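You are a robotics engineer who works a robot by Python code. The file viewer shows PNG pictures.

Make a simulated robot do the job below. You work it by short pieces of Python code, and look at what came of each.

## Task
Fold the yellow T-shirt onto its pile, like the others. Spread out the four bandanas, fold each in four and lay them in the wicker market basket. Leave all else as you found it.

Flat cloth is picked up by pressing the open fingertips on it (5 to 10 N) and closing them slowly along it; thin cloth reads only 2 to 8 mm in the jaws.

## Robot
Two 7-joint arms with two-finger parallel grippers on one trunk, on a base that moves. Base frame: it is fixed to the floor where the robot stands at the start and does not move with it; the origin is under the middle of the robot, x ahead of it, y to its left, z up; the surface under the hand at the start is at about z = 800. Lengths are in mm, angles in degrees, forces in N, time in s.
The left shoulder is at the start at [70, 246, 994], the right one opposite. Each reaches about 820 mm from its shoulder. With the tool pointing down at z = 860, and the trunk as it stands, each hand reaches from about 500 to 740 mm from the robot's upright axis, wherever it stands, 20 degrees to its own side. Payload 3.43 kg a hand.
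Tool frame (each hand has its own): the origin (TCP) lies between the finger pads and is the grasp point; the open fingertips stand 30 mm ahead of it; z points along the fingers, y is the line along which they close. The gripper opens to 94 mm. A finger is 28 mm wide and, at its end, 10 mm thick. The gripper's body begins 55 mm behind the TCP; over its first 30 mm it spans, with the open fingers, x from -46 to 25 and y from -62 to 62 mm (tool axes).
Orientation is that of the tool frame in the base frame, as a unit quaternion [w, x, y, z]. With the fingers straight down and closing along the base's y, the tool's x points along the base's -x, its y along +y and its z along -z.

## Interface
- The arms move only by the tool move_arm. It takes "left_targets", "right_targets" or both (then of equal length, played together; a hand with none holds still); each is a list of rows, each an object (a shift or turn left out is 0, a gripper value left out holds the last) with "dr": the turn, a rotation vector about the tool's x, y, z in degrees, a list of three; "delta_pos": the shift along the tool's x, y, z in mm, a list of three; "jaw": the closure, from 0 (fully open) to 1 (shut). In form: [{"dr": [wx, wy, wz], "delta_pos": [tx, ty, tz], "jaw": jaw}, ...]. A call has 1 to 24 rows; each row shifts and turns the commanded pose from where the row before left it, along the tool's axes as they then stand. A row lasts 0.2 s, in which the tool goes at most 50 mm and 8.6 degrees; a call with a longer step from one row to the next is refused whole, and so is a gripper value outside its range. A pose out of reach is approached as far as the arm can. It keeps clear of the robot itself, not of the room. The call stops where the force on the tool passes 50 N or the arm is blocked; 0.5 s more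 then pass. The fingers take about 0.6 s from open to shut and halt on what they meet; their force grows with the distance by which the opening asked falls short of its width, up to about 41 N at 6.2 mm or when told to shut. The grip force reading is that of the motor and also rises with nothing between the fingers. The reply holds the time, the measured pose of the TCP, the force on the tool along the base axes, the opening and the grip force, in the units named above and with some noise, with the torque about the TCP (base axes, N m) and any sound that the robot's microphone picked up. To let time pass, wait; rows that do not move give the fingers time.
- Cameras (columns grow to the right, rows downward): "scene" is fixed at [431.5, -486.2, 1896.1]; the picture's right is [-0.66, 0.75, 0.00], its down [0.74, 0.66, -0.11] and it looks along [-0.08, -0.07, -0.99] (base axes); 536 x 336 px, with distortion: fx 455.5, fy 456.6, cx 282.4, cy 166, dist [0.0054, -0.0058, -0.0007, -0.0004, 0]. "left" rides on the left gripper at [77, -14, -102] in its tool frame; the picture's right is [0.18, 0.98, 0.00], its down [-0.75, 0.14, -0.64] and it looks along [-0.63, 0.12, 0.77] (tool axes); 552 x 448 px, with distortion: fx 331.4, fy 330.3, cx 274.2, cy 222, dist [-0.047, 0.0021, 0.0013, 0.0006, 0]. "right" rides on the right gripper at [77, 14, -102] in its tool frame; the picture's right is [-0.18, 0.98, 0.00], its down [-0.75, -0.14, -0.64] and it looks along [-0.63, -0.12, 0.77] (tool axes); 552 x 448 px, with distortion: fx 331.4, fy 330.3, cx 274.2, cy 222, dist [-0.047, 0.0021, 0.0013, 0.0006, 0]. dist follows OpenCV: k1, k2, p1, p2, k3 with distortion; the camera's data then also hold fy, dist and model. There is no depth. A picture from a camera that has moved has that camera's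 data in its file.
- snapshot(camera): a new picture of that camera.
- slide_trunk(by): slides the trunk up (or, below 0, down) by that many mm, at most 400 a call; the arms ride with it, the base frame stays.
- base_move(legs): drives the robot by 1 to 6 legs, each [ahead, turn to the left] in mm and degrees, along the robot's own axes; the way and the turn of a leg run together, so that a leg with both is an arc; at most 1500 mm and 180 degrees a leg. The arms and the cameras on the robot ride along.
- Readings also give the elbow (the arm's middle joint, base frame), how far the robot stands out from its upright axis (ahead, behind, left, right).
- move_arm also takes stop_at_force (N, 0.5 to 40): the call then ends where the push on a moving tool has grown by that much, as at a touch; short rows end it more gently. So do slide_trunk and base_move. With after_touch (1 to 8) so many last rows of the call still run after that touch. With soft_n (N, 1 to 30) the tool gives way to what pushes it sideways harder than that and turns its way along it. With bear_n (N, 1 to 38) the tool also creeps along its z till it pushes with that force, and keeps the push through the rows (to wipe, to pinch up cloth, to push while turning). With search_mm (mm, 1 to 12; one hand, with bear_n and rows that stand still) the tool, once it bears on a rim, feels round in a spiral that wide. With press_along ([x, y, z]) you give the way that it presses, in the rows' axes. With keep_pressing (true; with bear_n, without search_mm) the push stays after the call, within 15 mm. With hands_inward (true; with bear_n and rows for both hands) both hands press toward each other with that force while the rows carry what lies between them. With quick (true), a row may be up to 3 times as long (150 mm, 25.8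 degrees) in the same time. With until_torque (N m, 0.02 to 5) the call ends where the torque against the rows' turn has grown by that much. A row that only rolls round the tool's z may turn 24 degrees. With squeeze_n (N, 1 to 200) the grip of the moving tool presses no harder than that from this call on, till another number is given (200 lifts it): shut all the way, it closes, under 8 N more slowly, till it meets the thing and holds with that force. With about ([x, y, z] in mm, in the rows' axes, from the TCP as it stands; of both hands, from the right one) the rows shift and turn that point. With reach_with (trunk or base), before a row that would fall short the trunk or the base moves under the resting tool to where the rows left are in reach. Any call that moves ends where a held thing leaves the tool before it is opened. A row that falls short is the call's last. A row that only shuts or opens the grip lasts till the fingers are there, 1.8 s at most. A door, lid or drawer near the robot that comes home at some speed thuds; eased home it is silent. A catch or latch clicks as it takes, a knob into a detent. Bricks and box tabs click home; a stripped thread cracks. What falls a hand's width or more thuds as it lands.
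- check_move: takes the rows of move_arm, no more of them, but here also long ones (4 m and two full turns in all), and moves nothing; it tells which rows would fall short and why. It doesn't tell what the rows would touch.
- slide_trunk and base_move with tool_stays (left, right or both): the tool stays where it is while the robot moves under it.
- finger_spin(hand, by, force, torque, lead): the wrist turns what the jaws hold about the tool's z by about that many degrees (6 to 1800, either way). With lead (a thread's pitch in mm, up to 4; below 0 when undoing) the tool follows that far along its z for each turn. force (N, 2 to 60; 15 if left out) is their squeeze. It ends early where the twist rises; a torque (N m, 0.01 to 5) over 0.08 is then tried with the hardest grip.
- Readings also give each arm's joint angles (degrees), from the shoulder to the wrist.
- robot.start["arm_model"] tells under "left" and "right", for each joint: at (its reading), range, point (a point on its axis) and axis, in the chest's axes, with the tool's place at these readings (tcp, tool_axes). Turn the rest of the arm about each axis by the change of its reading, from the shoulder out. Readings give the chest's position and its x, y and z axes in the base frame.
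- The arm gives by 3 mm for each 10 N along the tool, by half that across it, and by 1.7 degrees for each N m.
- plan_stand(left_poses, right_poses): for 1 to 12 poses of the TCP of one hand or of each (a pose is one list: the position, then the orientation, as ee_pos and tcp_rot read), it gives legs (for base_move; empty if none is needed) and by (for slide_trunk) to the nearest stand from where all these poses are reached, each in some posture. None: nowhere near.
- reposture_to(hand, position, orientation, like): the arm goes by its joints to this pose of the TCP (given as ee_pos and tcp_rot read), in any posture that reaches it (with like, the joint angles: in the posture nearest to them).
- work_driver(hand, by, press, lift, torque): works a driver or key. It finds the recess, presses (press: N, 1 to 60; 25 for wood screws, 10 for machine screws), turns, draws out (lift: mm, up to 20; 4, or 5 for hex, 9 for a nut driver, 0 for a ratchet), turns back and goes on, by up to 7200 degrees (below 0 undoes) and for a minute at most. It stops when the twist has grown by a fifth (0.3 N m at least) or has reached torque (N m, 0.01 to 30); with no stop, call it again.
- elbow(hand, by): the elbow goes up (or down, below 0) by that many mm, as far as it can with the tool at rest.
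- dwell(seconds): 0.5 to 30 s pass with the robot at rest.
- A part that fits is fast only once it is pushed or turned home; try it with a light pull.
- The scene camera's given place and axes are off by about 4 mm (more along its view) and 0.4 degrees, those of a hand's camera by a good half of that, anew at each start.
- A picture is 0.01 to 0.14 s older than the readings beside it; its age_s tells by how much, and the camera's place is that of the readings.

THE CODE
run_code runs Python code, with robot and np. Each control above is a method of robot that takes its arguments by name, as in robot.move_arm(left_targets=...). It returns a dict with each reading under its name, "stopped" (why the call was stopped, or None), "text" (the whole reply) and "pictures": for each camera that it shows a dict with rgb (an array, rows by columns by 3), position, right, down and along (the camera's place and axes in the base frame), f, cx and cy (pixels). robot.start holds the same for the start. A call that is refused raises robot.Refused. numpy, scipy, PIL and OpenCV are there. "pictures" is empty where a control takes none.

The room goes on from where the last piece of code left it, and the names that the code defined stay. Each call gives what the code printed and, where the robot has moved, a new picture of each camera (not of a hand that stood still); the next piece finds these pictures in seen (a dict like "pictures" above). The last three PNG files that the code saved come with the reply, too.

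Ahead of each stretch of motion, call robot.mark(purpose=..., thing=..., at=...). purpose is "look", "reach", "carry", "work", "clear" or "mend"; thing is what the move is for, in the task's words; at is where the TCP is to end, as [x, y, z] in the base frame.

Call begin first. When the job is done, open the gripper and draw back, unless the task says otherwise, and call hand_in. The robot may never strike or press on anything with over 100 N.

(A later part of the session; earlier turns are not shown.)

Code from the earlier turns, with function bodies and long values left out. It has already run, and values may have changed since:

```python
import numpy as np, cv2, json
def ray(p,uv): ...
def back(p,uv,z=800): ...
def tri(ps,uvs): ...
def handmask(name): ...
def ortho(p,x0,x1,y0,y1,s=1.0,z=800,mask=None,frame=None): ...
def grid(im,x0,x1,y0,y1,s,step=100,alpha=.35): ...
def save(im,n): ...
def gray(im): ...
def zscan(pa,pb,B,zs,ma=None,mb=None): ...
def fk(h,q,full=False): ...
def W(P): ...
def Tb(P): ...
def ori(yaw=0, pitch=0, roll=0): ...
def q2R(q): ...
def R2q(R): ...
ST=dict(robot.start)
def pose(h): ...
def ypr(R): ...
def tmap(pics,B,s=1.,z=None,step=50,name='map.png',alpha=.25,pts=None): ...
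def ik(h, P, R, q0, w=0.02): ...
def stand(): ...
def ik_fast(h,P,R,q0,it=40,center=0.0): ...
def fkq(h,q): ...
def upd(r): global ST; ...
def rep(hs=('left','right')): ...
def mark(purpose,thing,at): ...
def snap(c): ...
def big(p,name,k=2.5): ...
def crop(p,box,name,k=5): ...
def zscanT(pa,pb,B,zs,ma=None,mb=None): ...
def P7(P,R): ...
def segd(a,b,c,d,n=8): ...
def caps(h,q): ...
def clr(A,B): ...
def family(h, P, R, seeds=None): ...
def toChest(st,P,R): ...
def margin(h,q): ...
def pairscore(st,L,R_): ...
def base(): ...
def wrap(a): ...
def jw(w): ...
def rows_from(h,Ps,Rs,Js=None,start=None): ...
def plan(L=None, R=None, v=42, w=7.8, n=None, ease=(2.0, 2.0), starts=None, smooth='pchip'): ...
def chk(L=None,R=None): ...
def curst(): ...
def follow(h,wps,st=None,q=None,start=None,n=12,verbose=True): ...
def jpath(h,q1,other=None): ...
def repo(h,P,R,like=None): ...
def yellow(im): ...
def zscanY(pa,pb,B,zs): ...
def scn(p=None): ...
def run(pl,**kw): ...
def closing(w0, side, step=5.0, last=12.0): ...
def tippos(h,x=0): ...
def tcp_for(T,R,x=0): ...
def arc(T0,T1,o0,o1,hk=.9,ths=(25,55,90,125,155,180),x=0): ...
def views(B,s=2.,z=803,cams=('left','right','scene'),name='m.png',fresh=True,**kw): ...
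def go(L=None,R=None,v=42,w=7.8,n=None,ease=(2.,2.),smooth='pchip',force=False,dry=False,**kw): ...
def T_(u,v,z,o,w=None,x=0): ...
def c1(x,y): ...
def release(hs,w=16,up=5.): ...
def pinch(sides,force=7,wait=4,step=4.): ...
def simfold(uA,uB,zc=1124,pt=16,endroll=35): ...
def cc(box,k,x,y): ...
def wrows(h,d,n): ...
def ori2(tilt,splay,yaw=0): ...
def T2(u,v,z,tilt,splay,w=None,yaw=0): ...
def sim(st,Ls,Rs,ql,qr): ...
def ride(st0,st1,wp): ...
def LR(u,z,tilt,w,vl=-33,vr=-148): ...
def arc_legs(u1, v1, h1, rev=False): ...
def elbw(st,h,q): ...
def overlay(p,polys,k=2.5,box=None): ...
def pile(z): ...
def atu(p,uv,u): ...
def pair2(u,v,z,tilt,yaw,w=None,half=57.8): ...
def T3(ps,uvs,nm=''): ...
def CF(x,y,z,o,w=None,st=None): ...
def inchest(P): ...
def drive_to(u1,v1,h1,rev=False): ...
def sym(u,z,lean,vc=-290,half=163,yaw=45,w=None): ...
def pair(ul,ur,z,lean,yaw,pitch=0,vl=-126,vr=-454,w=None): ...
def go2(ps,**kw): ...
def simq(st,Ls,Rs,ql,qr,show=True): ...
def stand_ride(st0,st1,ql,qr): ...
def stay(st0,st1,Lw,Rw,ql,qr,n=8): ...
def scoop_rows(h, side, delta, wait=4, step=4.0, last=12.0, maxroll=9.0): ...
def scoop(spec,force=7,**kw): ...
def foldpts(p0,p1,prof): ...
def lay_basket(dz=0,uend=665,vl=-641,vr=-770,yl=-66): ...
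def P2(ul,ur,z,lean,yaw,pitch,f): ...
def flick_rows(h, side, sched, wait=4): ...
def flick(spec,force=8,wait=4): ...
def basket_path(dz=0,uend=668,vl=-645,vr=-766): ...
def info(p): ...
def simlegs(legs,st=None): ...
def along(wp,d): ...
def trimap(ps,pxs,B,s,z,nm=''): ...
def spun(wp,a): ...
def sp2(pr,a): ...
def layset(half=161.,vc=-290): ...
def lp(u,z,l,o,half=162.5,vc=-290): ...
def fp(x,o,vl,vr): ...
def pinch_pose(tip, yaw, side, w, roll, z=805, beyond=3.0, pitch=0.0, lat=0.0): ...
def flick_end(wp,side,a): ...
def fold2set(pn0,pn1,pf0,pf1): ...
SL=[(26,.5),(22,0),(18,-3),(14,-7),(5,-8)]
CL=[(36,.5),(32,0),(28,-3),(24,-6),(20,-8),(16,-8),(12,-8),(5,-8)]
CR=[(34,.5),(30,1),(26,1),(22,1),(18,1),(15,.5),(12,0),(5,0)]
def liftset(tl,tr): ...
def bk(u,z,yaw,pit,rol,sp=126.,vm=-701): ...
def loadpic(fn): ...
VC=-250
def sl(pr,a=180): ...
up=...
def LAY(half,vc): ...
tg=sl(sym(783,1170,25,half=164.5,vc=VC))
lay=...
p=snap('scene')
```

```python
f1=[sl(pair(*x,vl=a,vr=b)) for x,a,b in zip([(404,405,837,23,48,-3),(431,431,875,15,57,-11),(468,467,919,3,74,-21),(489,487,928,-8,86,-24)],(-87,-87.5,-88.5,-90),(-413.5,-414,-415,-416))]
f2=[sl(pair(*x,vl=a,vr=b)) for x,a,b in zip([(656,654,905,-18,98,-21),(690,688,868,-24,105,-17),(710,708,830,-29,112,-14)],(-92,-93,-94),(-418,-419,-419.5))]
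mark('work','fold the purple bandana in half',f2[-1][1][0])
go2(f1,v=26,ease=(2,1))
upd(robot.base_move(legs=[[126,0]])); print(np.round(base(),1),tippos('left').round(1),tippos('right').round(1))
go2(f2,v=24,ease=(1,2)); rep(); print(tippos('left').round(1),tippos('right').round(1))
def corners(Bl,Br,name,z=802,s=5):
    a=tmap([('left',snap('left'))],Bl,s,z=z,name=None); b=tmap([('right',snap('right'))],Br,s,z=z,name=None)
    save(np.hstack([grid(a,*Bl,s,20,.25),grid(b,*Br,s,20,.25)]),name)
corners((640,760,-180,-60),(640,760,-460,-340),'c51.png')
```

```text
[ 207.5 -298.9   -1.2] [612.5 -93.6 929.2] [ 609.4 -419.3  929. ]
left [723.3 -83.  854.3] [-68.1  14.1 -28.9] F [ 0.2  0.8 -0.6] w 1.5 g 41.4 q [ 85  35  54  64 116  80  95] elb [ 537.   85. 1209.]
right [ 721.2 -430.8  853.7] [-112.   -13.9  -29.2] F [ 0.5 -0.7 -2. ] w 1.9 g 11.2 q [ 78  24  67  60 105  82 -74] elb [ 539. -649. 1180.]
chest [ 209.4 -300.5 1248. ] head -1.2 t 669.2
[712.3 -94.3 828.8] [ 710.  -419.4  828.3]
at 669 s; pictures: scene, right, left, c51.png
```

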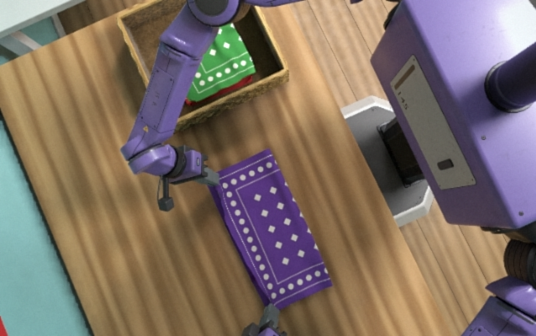

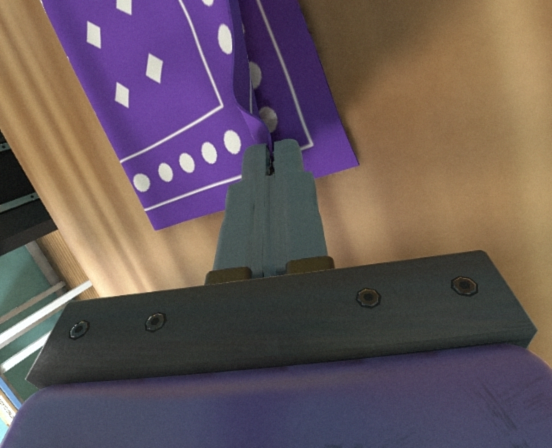

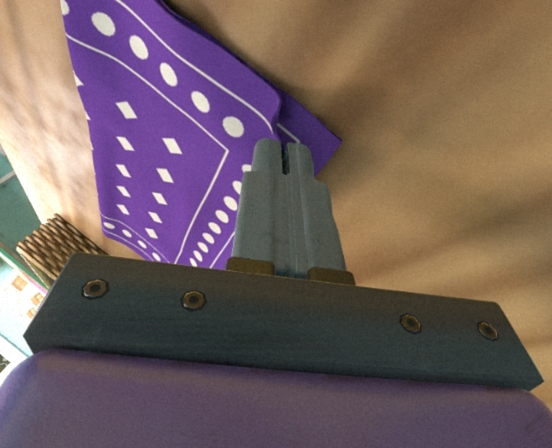

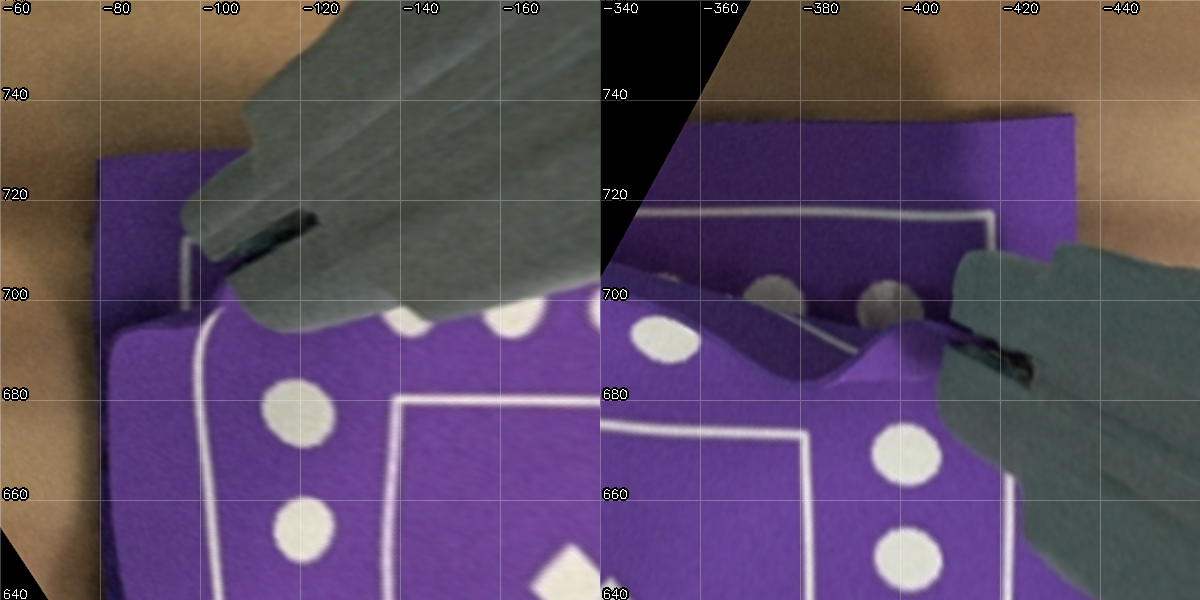

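```python
fin=sl(pair(717.5,721,811,-30,116,-14,vl=-92,vr=-421))
go2([fin],v=12); rep()
corners((640,760,-180,-60),(640,760,-460,-340),'c52.png')
p=snap('scene'); tmap([('scene',scn(p))],(520,780,-480,-40),2.4,z=804,name='c52_map.png')
```

```text
left [728.1 -79.  835.8] [-63.6  14.1 -30.3] F [ 0.1  0.3 -0.2] w 1.5 g 40.6 q [ 81  34  55  59 118  80  95] elb [ 536.   79. 1193.]
right [ 731.3 -432.7  836.4] [-115.9  -14.   -29.8] F [-0.7  0.6 -2.2] w 1.9 g 11.3 q [ 75  22  68  54 106  82 -75] elb [ 538. -638. 1165.]
chest [ 209.5 -300.3 1248. ] head -1.2 t 670.5
at 671 s; pictures: scene, right, left, c52.png, c52_map.png
```

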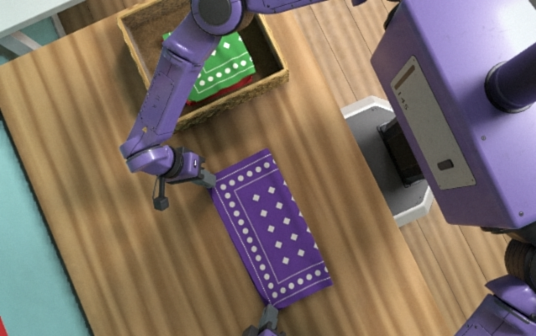

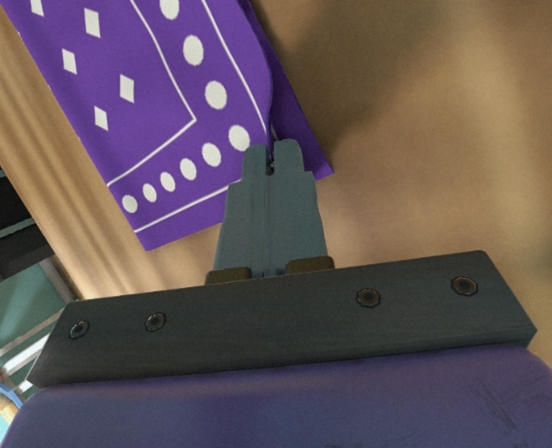

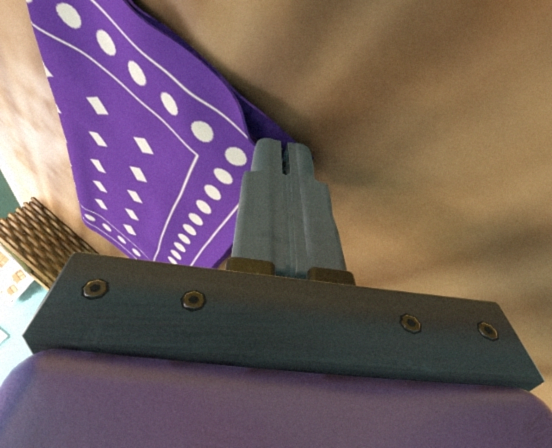

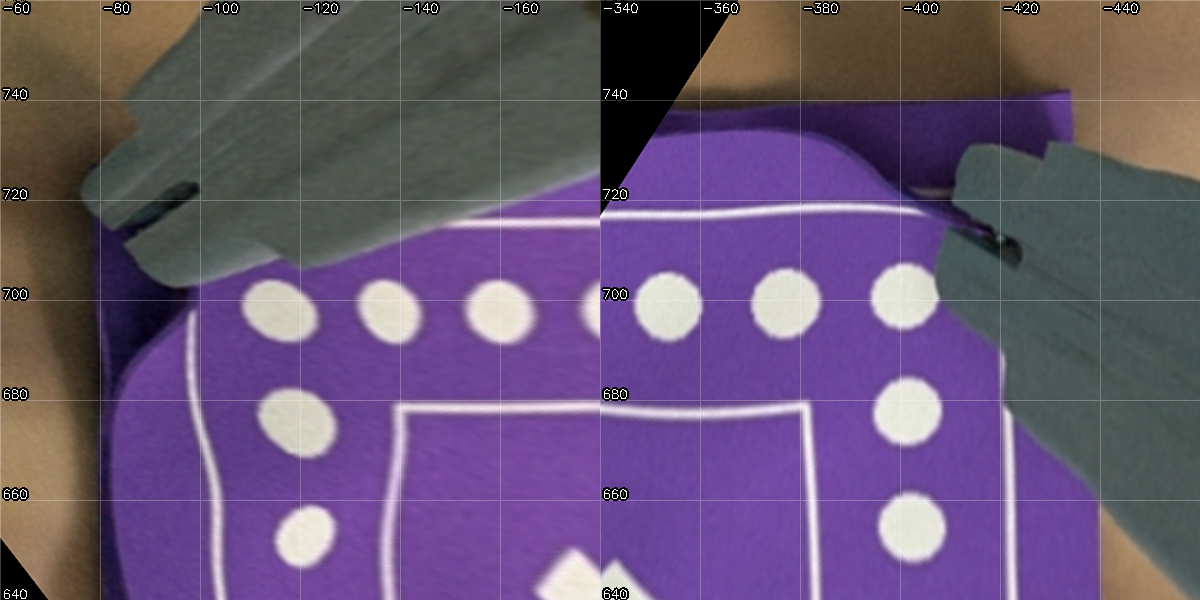

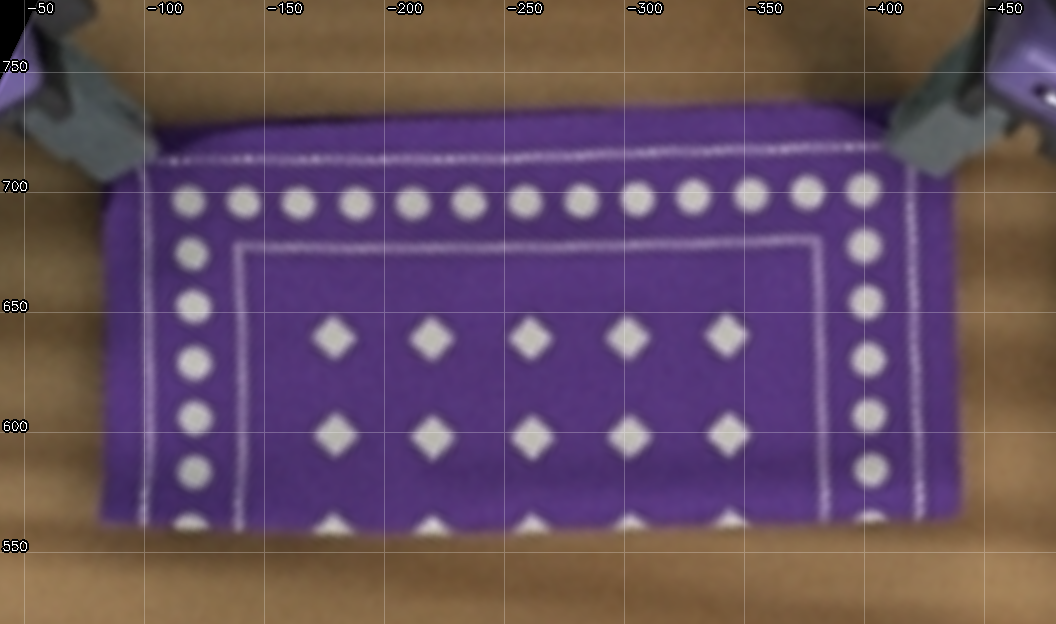

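```python
mark('clear','the purple bandana',(745,-445,870))
release(['left','right'],w=18,up=4)
Pl,Rl=pose('left'); Pr,Rr=pose('right')
go([(Pl+[16,14,8],Rl),(Pl+[20,20,42],Rl)],[(Pr+[17,-14,8],Rr),(Pr+[20,-19,42],Rr)],v=22,ease=(2,0))
st=curst(); ql=np.array(ST['left_joint angles']); qr=np.array(ST['right_joint angles'])
hl=T_(572,-422,850,(-45,3,4.5),30); hr=T_(730,-420,850,(-135,3,-3.4),33)
Ls=[T_(690,-130,900,(220,4,-8),22),T_(630,-260,900,(100,0,0),26),T_(585,-380,880,(0,3,5),30),hl]
Rs=[T_(738,-434,868,(-120,-8,-20),22),T_(735,-428,868,(-127,-2,-10),26),T_(732,-423,862,(-133,2,-5),33),hr]
a,b,w,c=simq(st,Ls,Rs,ql,qr)
if w<2 and c>10:
    mark('reach','the right-hand corners of the purple bandana',hr[0])
    go(Ls,Rs,w=15,v=36,quick=True); rep()
    corners((525,625,-470,-370),(675,775,-470,-370),'c53.png',s=6)
    p=snap('scene'); tmap([('scene',scn(p))],(520,780,-480,-40),2.4,z=804,name='c53_map.png')
```

```text
[ 694. -132.  930.] [107  31  47  96  88  74  72] 0 | [ 745. -443.  896.] [ 86  28  65  70  99  77 -54] 0 clr 204
[ 630. -260.  930.] [108  18  51 107  82  63 -15] 0 | [ 739. -432.  898.] [ 92  26  60  78  90  72 -30] 0 clr 68
[ 583. -383.  910.] [ 104   -9   53   93   84   66 -103] 0 | [ 735. -424.  892.] [ 93  23  57  79  85  72 -18] 0 clr 46
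[ 569. -423.  880.] [ 100  -16   51   88   82   60 -140] 0 | [ 732. -420.  880.] [ 92  21  56  78  84  71 -14] 0 clr 42
left [ 568.2 -421.9  879.1] [-45.6   3.    4.7] F [-0.2  0.3  0.2] w 30.3 g 0.0 q [  99  -15   53   88   78   63 -141] elb [ 556. -159. 1271.]
right [ 732.2 -420.8  880.6] [-134.8    2.9   -3.5] F [-0.3 -0.3 -1.2] w 32.9 g 0.1 q [ 92  21  57  79  84  72 -14] elb [ 552. -636. 1241.]
chest [ 209.4 -300.7 1247. ] head -1.2 t 678.9
at 679 s; pictures: scene, right, left, c53.png, c53_map.png
```

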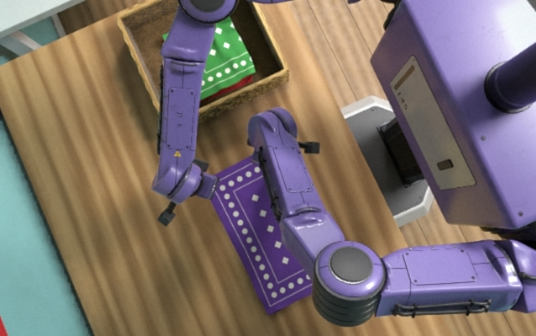

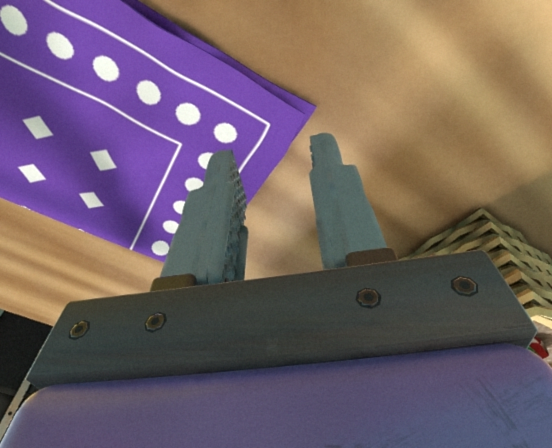

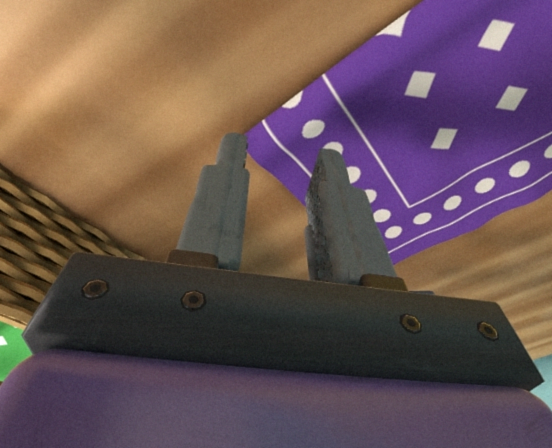

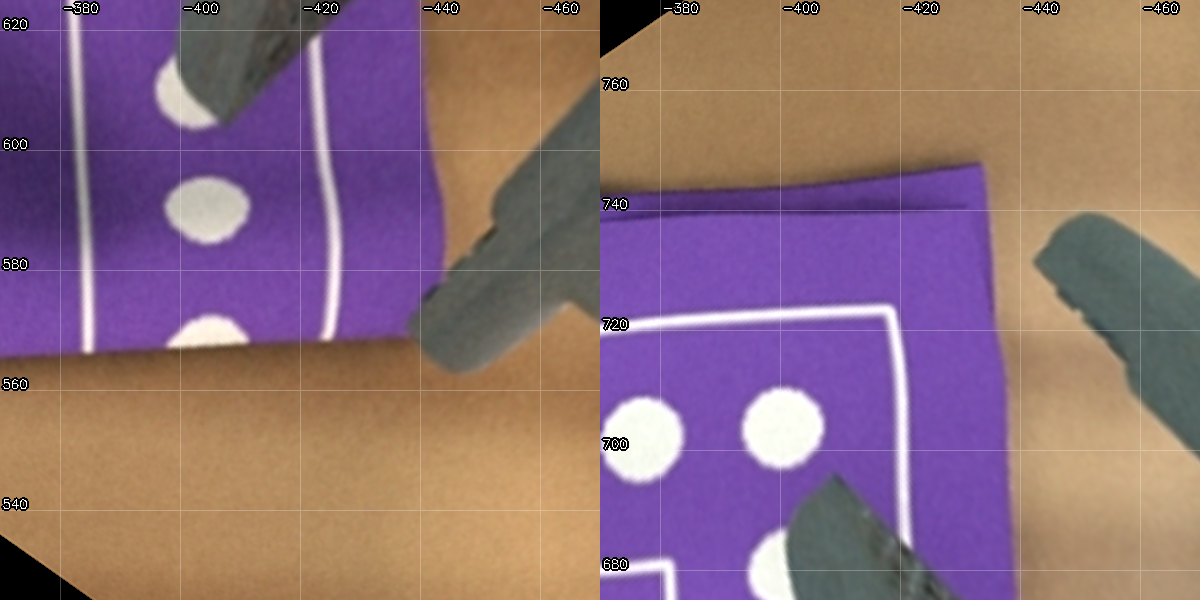

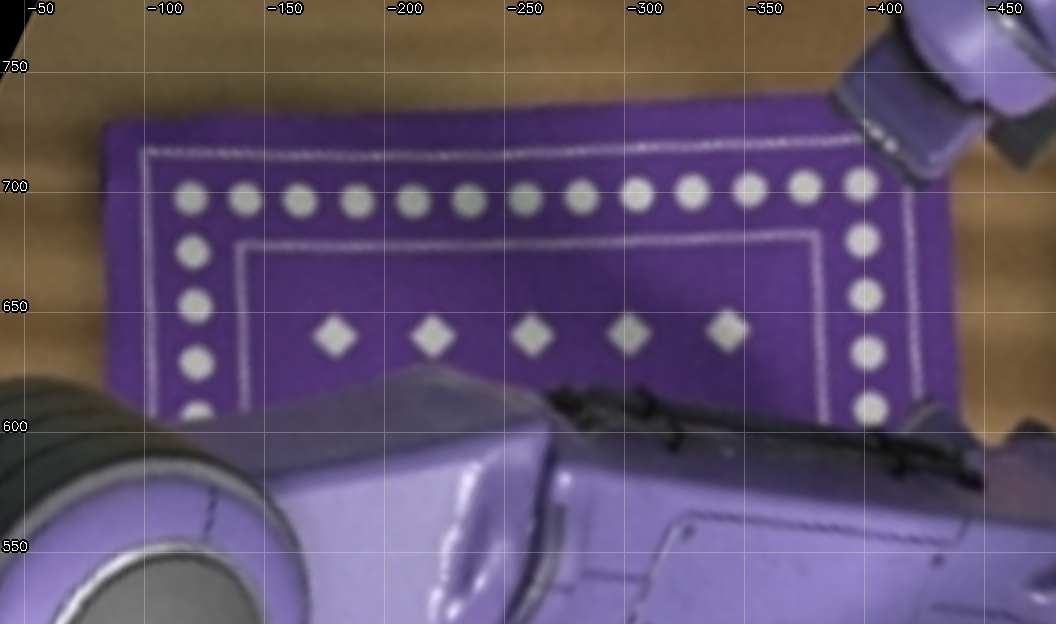

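```python
gl=pinch_pose((568.5,-440.5),-43,1,30,4.5); gr=pinch_pose((746.5,-434.5),-132,-1,36,-3.2)
go([along(gl,-12),gl],[along(gr,-12),gr],v=20); rep()
def hands(name):
    a=snap('left')['rgb'][60:240,150:420]; b=snap('right')['rgb'][60:240,140:410]
    save(cv2.resize(np.hstack([a,b]),None,fx=2.8,fy=2.8,interpolation=cv2.INTER_CUBIC),name)
hands('c54.png')
```

```text
left [ 575.2 -433.8  834.9] [-42.6  -0.5   4.4] F [-0.2  0.   0.3] w 30.3 g 0.1 q [  87  -17   53   76   76   68 -147] elb [ 550. -171. 1217.]
right [ 736.8 -426.2  834.3] [-1.322e+02  1.000e-01 -3.100e+00] F [-0.1 -0.4 -0.4] w 35.9 g 0.2 q [ 86  20  56  74  83  64 -16] elb [ 551. -631. 1213.]
chest [ 209.5 -300.8 1247.4] head -1.2 t 680.4
at 680 s; pictures: scene, right, left, c54.png
```

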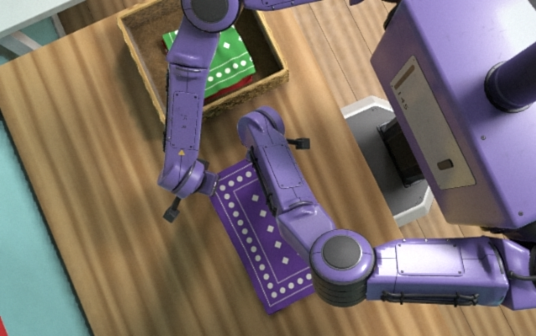

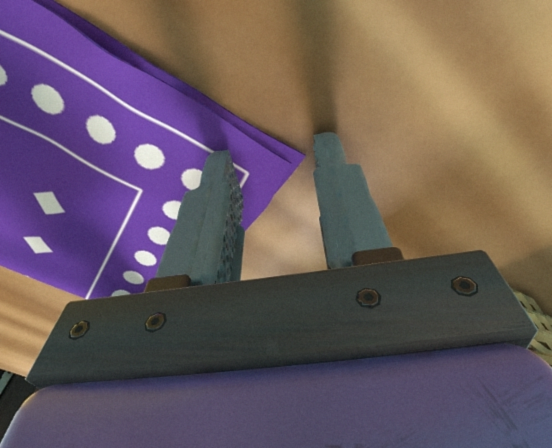

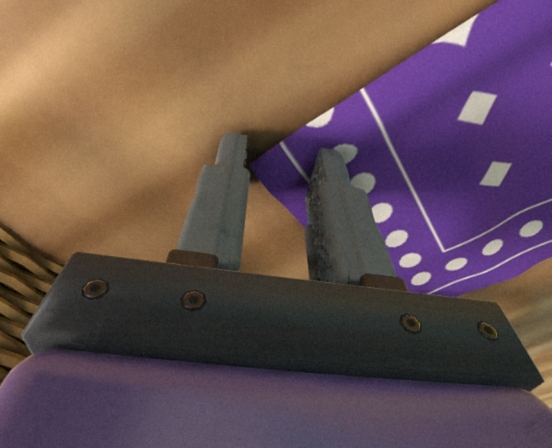

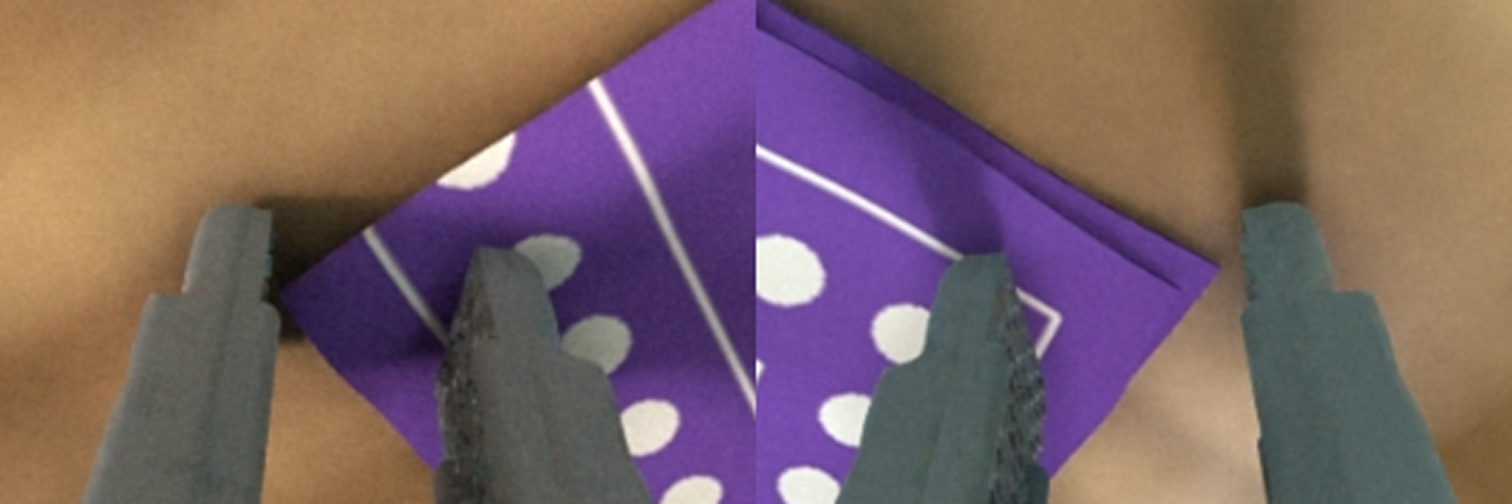

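```python
SR36=[(32,.3),(28,0),(24,-3.8),(20,-8.3),(16,-11),(12,-12),(5,-12)]
mark('work','pinch the right-hand corners of the purple bandana',pose('right')[0])
flick({'left':(1,SL)}); rep(['left'])
tl=tippos('left')
if ST['left_grip_width']>.8:
    go([T_(tl[0],tl[1],tl[2]+3,(-43,5,7))],v=20,ease=(0,0))
    flick({'right':(-1,SR36)}); rep()
hands('c55.png'); print(tippos('left').round(1),tippos('right').round(1))
```

```text
['left_mean force: [-2.83, -0.37, 9.86]', 'right_mean force: [0.08, -0.27, -0.71]']
left [ 585.2 -422.8  832.8] [-42.9   0.2  -3.4] F [-2.3 -1.4  7.8] w 1.9 g 41.2 q [  85  -10   56   78   78   63 -152] elb [ 561. -136. 1207.]
chest [ 208.1 -300.8 1247.4] head -1.2 t 682.7
['left_mean force: [-0.11, 0.02, 1.9]', 'right_mean force: [0.87, -3.21, 10.44]']
left [ 580.6 -423.3  833.2] [-42.9   4.5   6.9] F [-0.2 -0.1  1.9] w 1.9 g 40.8 q [  89  -16   51   81   70   64 -138] elb [ 554. -164. 1226.]
right [ 721.9 -411.4  834.1] [-132.4   -0.2    9. ] F [ 2.1 -2.2  9. ] w 3.0 g 10.5 q [91 16 50 83 69 62  6] elb [ 558. -611. 1232.]
chest [ 208.3 -300.7 1247.4] head -1.2 t 686.5
[ 584.8 -422.3  803.5] [ 725.4 -414.5  804.5]
at 687 s; pictures: scene, right, left, c55.png
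```

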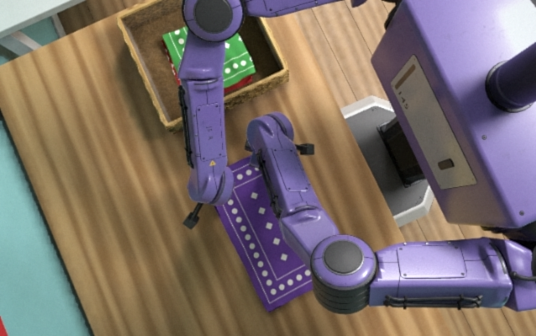

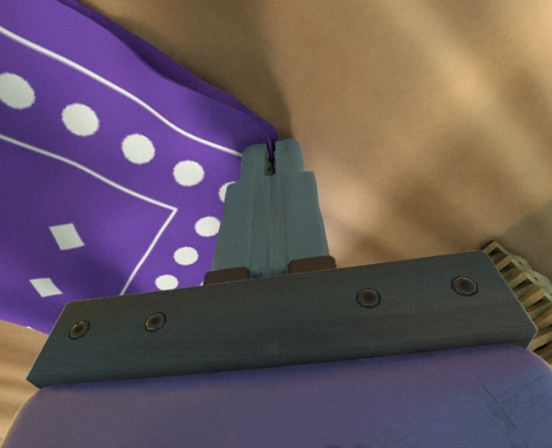

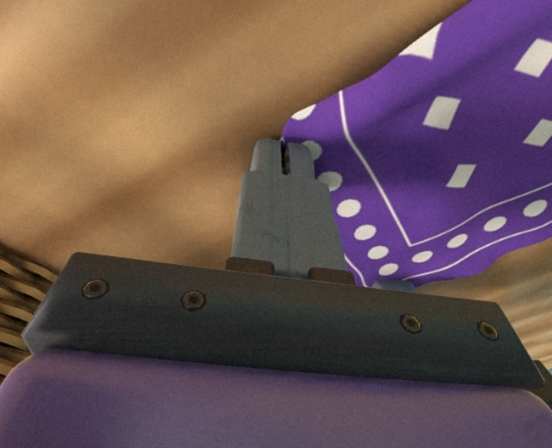

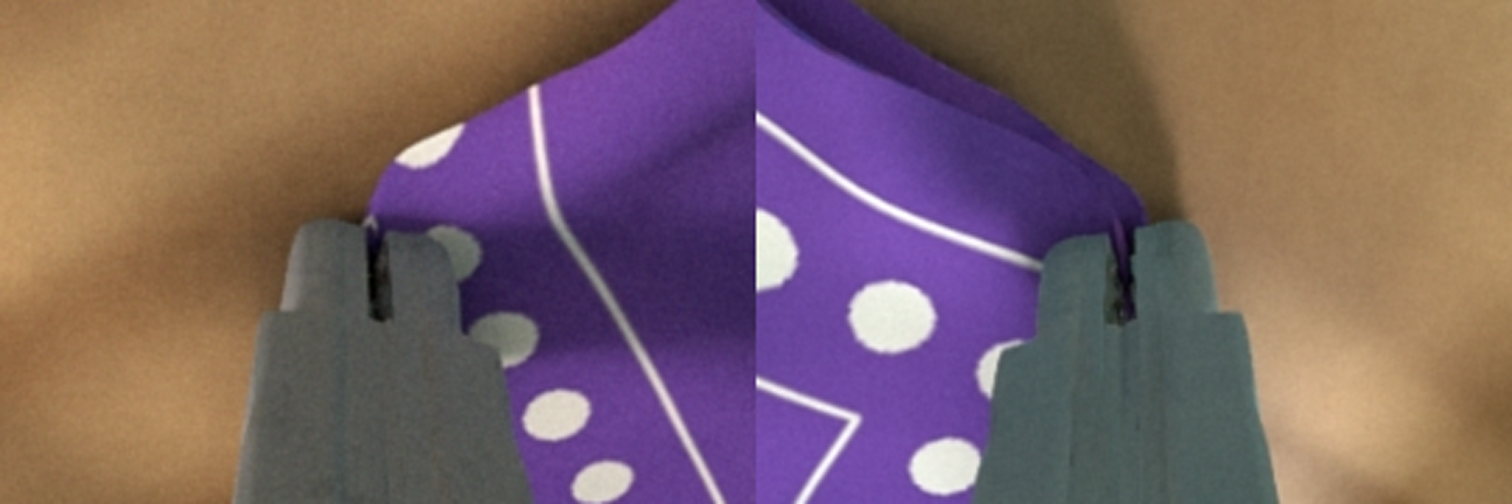

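```python
tl,tr=tippos('left'),tippos('right')
Ln,Rf=fold2set(tl[:2],(574.5,-98),tr[:2],(716,-101))
wid=(0,1,2,3,3.5,4,3.5,2.5)
Ln=[(P-[d,0,0],R,w) for (P,R,w),d in zip(Ln,wid)]; Rf=[(P+[d,0,0],R,w) for (P,R,w),d in zip(Rf,wid)]
mark('work','fold the purple bandana in four',Rf[-1][0])
go(Ln[:4],Rf[:4],v=26,ease=(2,1)); rep(); pm=snap('right')
if min(ST['left_grip_width'],ST['right_grip_width'])>1.2 and ST['right_grip_width']>2.4:
    upd(robot.base_move(legs=[[20,26]],tool_stays='both'))
    go(Ln[4:],Rf[4:],v=26,ease=(1,2)); rep(); print(tippos('left').round(1),tippos('right').round(1))
    views((515,775,-300,-40),2.,z=804,name='c56.png')
```

```text
left [ 567.1 -284.1  948.3] [-4.1 20.  -2.2] F [-0.4 -0.6 -0.4] w 1.9 g 41.4 q [110  15  53 128  44  69 -81] elb [ 560.   -9. 1328.]
right [ 728.7 -280.4  946. ] [-177.8   12.2    2.1] F [-0.1 -0.3 -0.8] w 3.0 g 10.4 q [93 -4 61 56 91 92 22] elb [ 562. -509. 1249.]
chest [ 209.5 -300.9 1247.4] head -1.2 t 689.3
left [ 561.4 -100.9  854. ] [ 37.9   6.2 -25.8] F [-0.1 -0.2 -0.1] w 1.9 g 40.8 q [ 86  34  53 116  37  40 -74] elb [ 356.  191. 1215.]
right [ 726.  -106.4  855. ] [137.9   4.   17.7] F [-0.2 -0.5 -1.7] w 3.0 g 10.0 q [81 -2 57 43 91 92 79] elb [ 637. -338. 1188.]
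chest [ 228.5 -296.7 1248.8] head 25.1 t 696.8
[ 571.7 -109.4  827.1] [ 718.4 -111.8  826.5]
at 697 s; pictures: scene, right, left, c56.png
```

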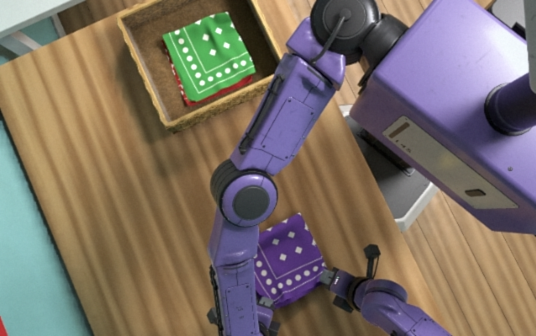

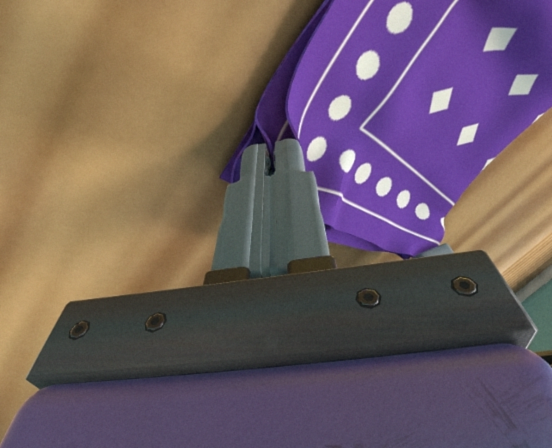

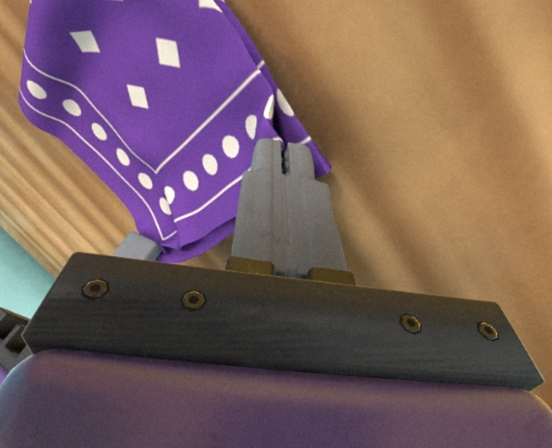

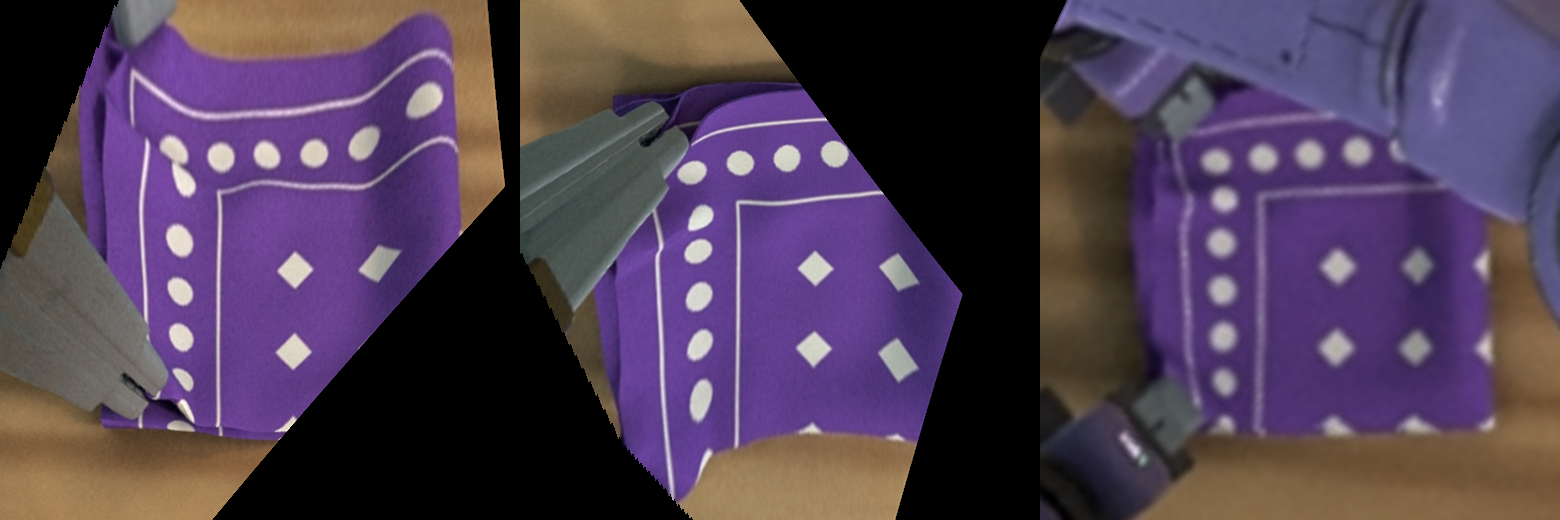

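```python
go([T_(570.5,-103,814,(40,5,-27))],[T_(721,-101,815,(-224,3,19))],v=12); rep()
mark('clear','the purple bandana',(738,-76,880))
release(['left','right'],w=18,up=4)
Pl,Rl=pose('left'); Pr,Rr=pose('right')
go([(Pl+[-12,16,9],Rl),T_(552,-76,860,(43,2,-14))],[(Pr+[13,16,9],Rr),T_(738,-76,862,(-225,2,10))],v=22); rep()
views((515,775,-300,-40),2.,z=804,name='c57.png')
```

```text
left [560.3 -93.9 840.7] [ 40.1   4.8 -27.2] F [ 1.1 -0.2 -0.1] w 1.9 g 41.2 q [ 84  35  53 115  36  38 -73] elb [ 349.  194. 1205.]
right [728.9 -94.8 844.3] [136.5   2.8  19.2] F [-1.1 -1.  -0.9] w 3.0 g 10.2 q [ 76 -10  55  27  91  97  72] elb [ 608. -309. 1164.]
chest [ 228.4 -296.4 1248.9] head 25.1 t 698.1
Traceback (most recent call last):
  File "code272", line 5, in <module>
    go([(Pl+[-12,16,9],Rl),T_(552,-76,860,(43,2,-14))],[(Pr+[13,16,9],Rr),T_(738,-76,862,(-225,2,10))],v=22); rep()
    ~~^^^^^^^^^^^^^^^^^^^^^^^^^^^^^^^^^^^^^^^^^^^^^^^^^^^^^^^^^^^^^^^^^^^^^^^^^^^^^^^^^^^^^^^^^^^^^^^^^^^^^^
  File "code26", line 8, in go
    if 'every row is in reach' not in t and not force: raise RuntimeError(f'{N} rows: '+t)
                                                       ^^^^^^^^^^^^^^^^^^^^^^^^^^^^^^^^^^^
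RuntimeError: 5 rows: right hand would fall short: row 2 (row 2: the arm is stretched; short by 11.0 mm and 0.0 degrees; another posture of the arm reaches the last pose; with reach_with the robot looks for a place from which the rows are in reach)
at 699 s; pictures: scene, right, left
```

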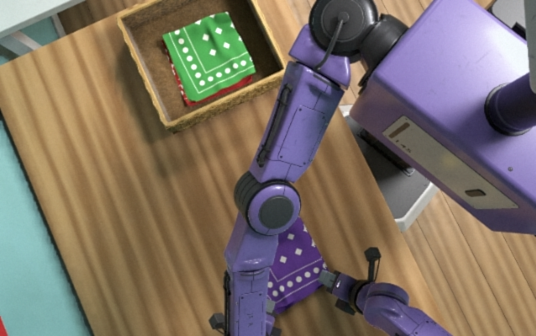

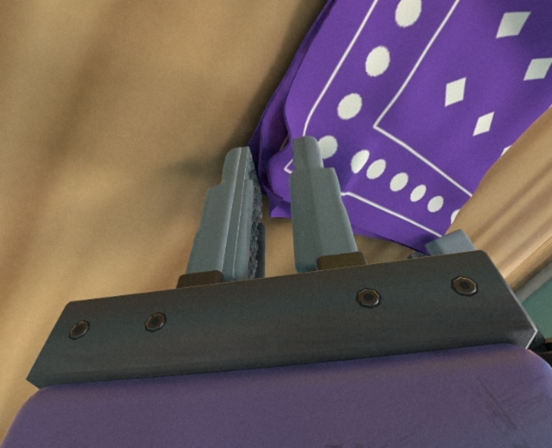

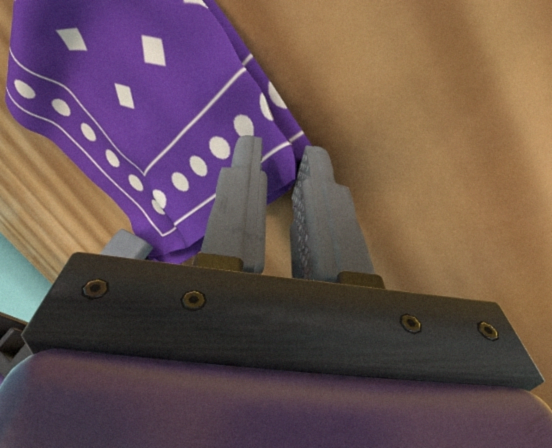

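```python
Pl,Rl=pose('left'); tr=tippos('right')
go([(Pl+[-12,16,9],Rl),T_(552,-76,860,(43,2,-14))],[T_(tr[0]+12,tr[1]+15,tr[2]+9,(-224,2,8)),T_(733,-84,862,(-225,2,2))],v=22); rep()
views((515,775,-300,-40),2.,z=804,name='c57.png')
```

```text
left [545.2 -71.6 889. ] [ 43.2   1.7 -14.2] F [ 0.3 -0.1 -0.6] w 17.8 g 0.1 q [ 98  33  51 120  56  51 -82] elb [ 359.  191. 1263.]
right [734.6 -84.6 892. ] [134.4   2.    2.1] F [-0.6 -0.3 -1.5] w 17.8 g 0.0 q [ 89   7  60  65  86  74 103] elb [ 663. -375. 1230.]
chest [ 228.4 -296.5 1248.1] head 25.1 t 700.4
at 700 s; pictures: scene, right, left, c57.png
```

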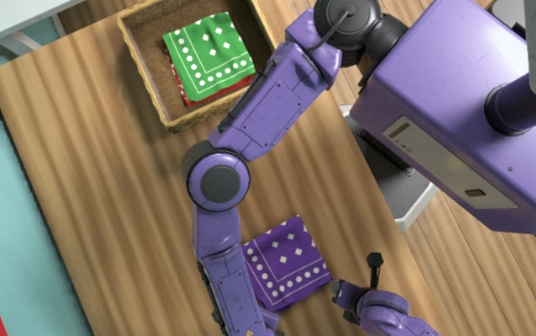

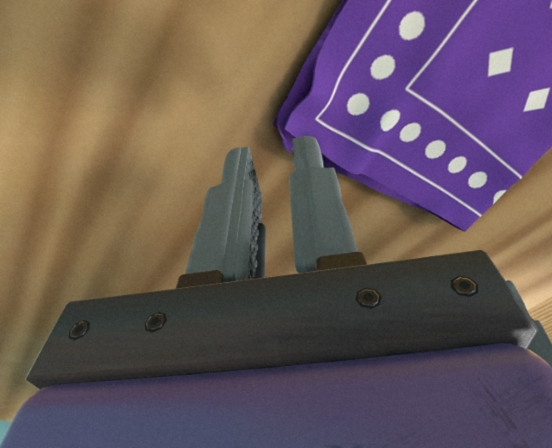

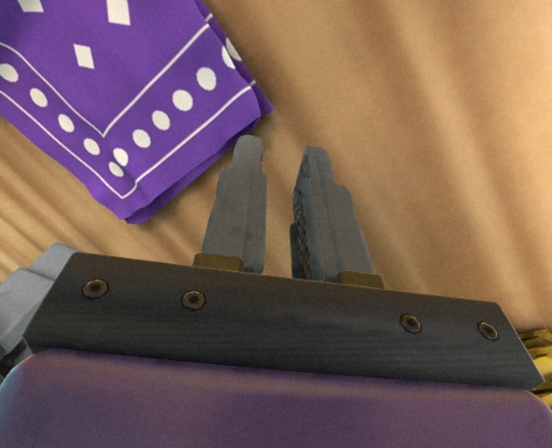

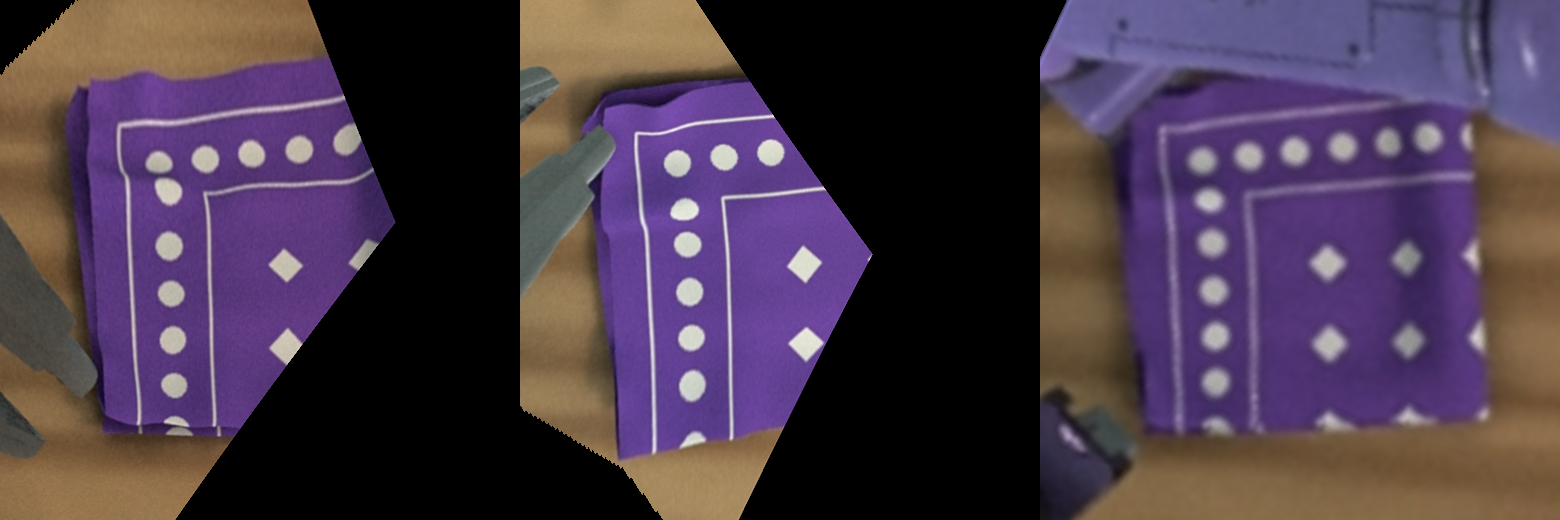

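```python
st=curst(); ql=np.array(ST['left_joint angles']); qr=np.array(ST['right_joint angles'])
hl=T_(564,-100,848,(47,1,-7),40); hr=T_(573,-254,848,(-223,1,-6.5),38)
Ls=[T_(556,-84,860,(45,2,-11),30),hl]; Rs=[T_(660,-195,875,(-224,2,-2),30),hr]
a,b,w,c=simq(st,Ls,Rs,ql,qr)
mark('reach','the folded purple bandana',hr[0])
go(Ls,Rs); rep()
corners((525,625,-155,-55),(525,625,-305,-205),'c58.png',z=803,s=6)
```

```text
[551. -81. 889.] [ 98  29  52 118  57  55 -80] 0 | [ 660. -196.  905.] [100  29  53 108  71  64 128] 0 clr 56
[561. -98. 878.] [ 95  22  53 112  61  59 -80] 0 | [ 571. -257.  878.] [ 99  34  45 129  44  62 155] 0 clr 49
left [561.7 -97.5 877.8] [47.   0.9 -6.8] F [-0.9  0.4  0.1] w 39.6 g 0.1 q [ 96  22  53 112  61  58 -81] elb [ 401.  153. 1258.]
right [ 571.9 -257.1  877.9] [137.4   0.8  -6.6] F [-0.4  0.1 -1.5] w 37.7 g 0.0 q [ 99  34  45 129  44  62 155] elb [ 686. -512. 1268.]
chest [ 228.5 -296.5 1248.5] head 25.1 t 702.5
at 702 s; pictures: scene, right, left, c58.png
```

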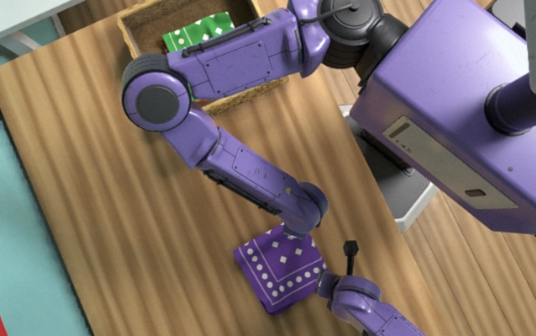

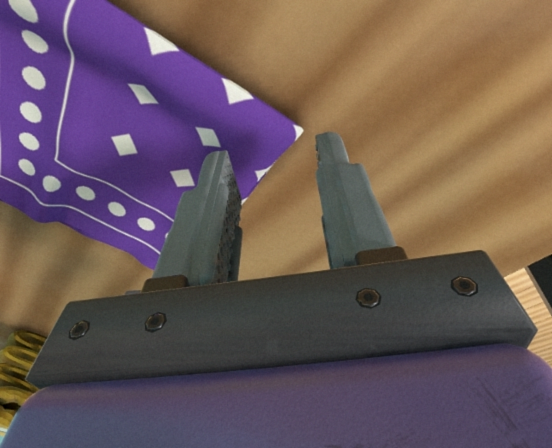

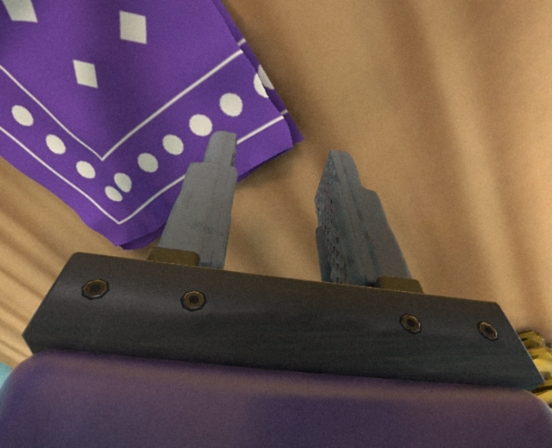

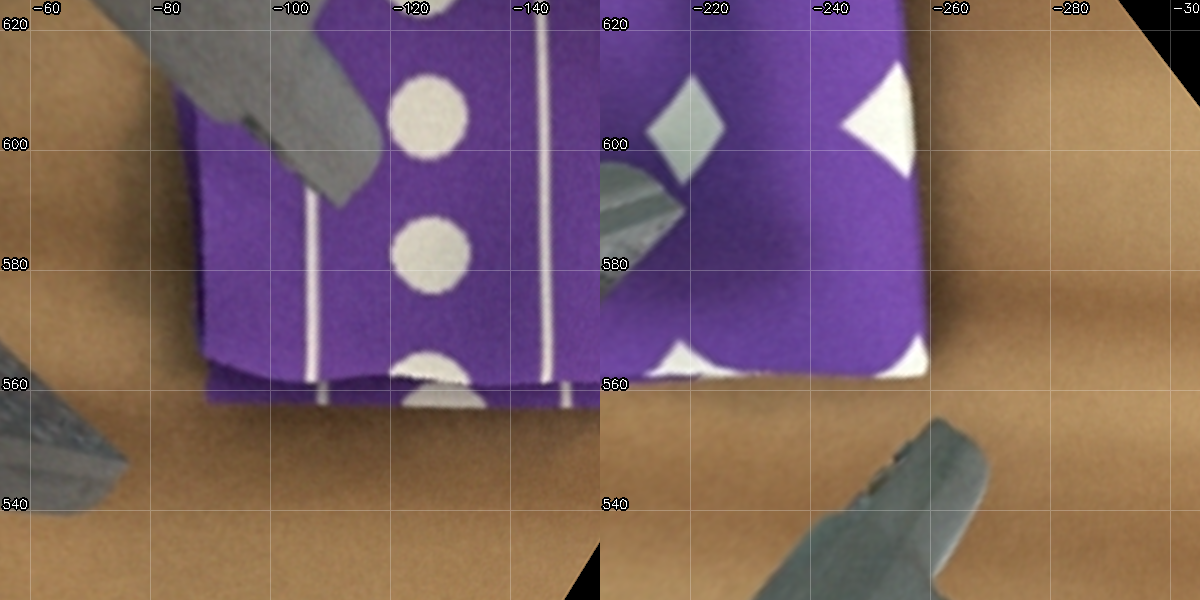

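```python
gl=pinch_pose((558,-89),47,-1,40,-7,z=806); gr=pinch_pose((565,-262.5),-223,-1,37.5,-6.5,z=806)
go([along(gl,-12),gl],[along(gr,-12),gr],v=20); hands('c59.png')
mark('work','pinch the near corners of the folded purple bandana',pose('right')[0])
flick({'left':(-1,CL),'right':(-1,CR)}); rep(); print(tippos('left').round(1),tippos('right').round(1)); hands('c60.png')
```

```text
['left_mean force: [-1.33, 2.69, 7.98]', 'right_mean force: [-2.47, -0.97, 6.96]']
left [ 583.6 -113.7  834.2] [46.9  0.5  0.9] F [-2.3  2.1  7.9] w 4.4 g 11.7 q [ 90  10  52  96  68  63 -88] elb [ 437.  104. 1229.]
right [ 583.5 -240.8  832.8] [137.2   0.3  -6.6] F [-2.  -0.5  7. ] w 3.7 g 41.0 q [ 92  29  46 119  43  59 155] elb [ 687. -487. 1236.]
chest [ 226.5 -296.8 1248.5] head 25.1 t 707.2
[ 583.5 -113.2  804.2] [ 585.7 -238.1  803. ]
at 707 s; pictures: scene, right, left, c59.png, c60.png
```

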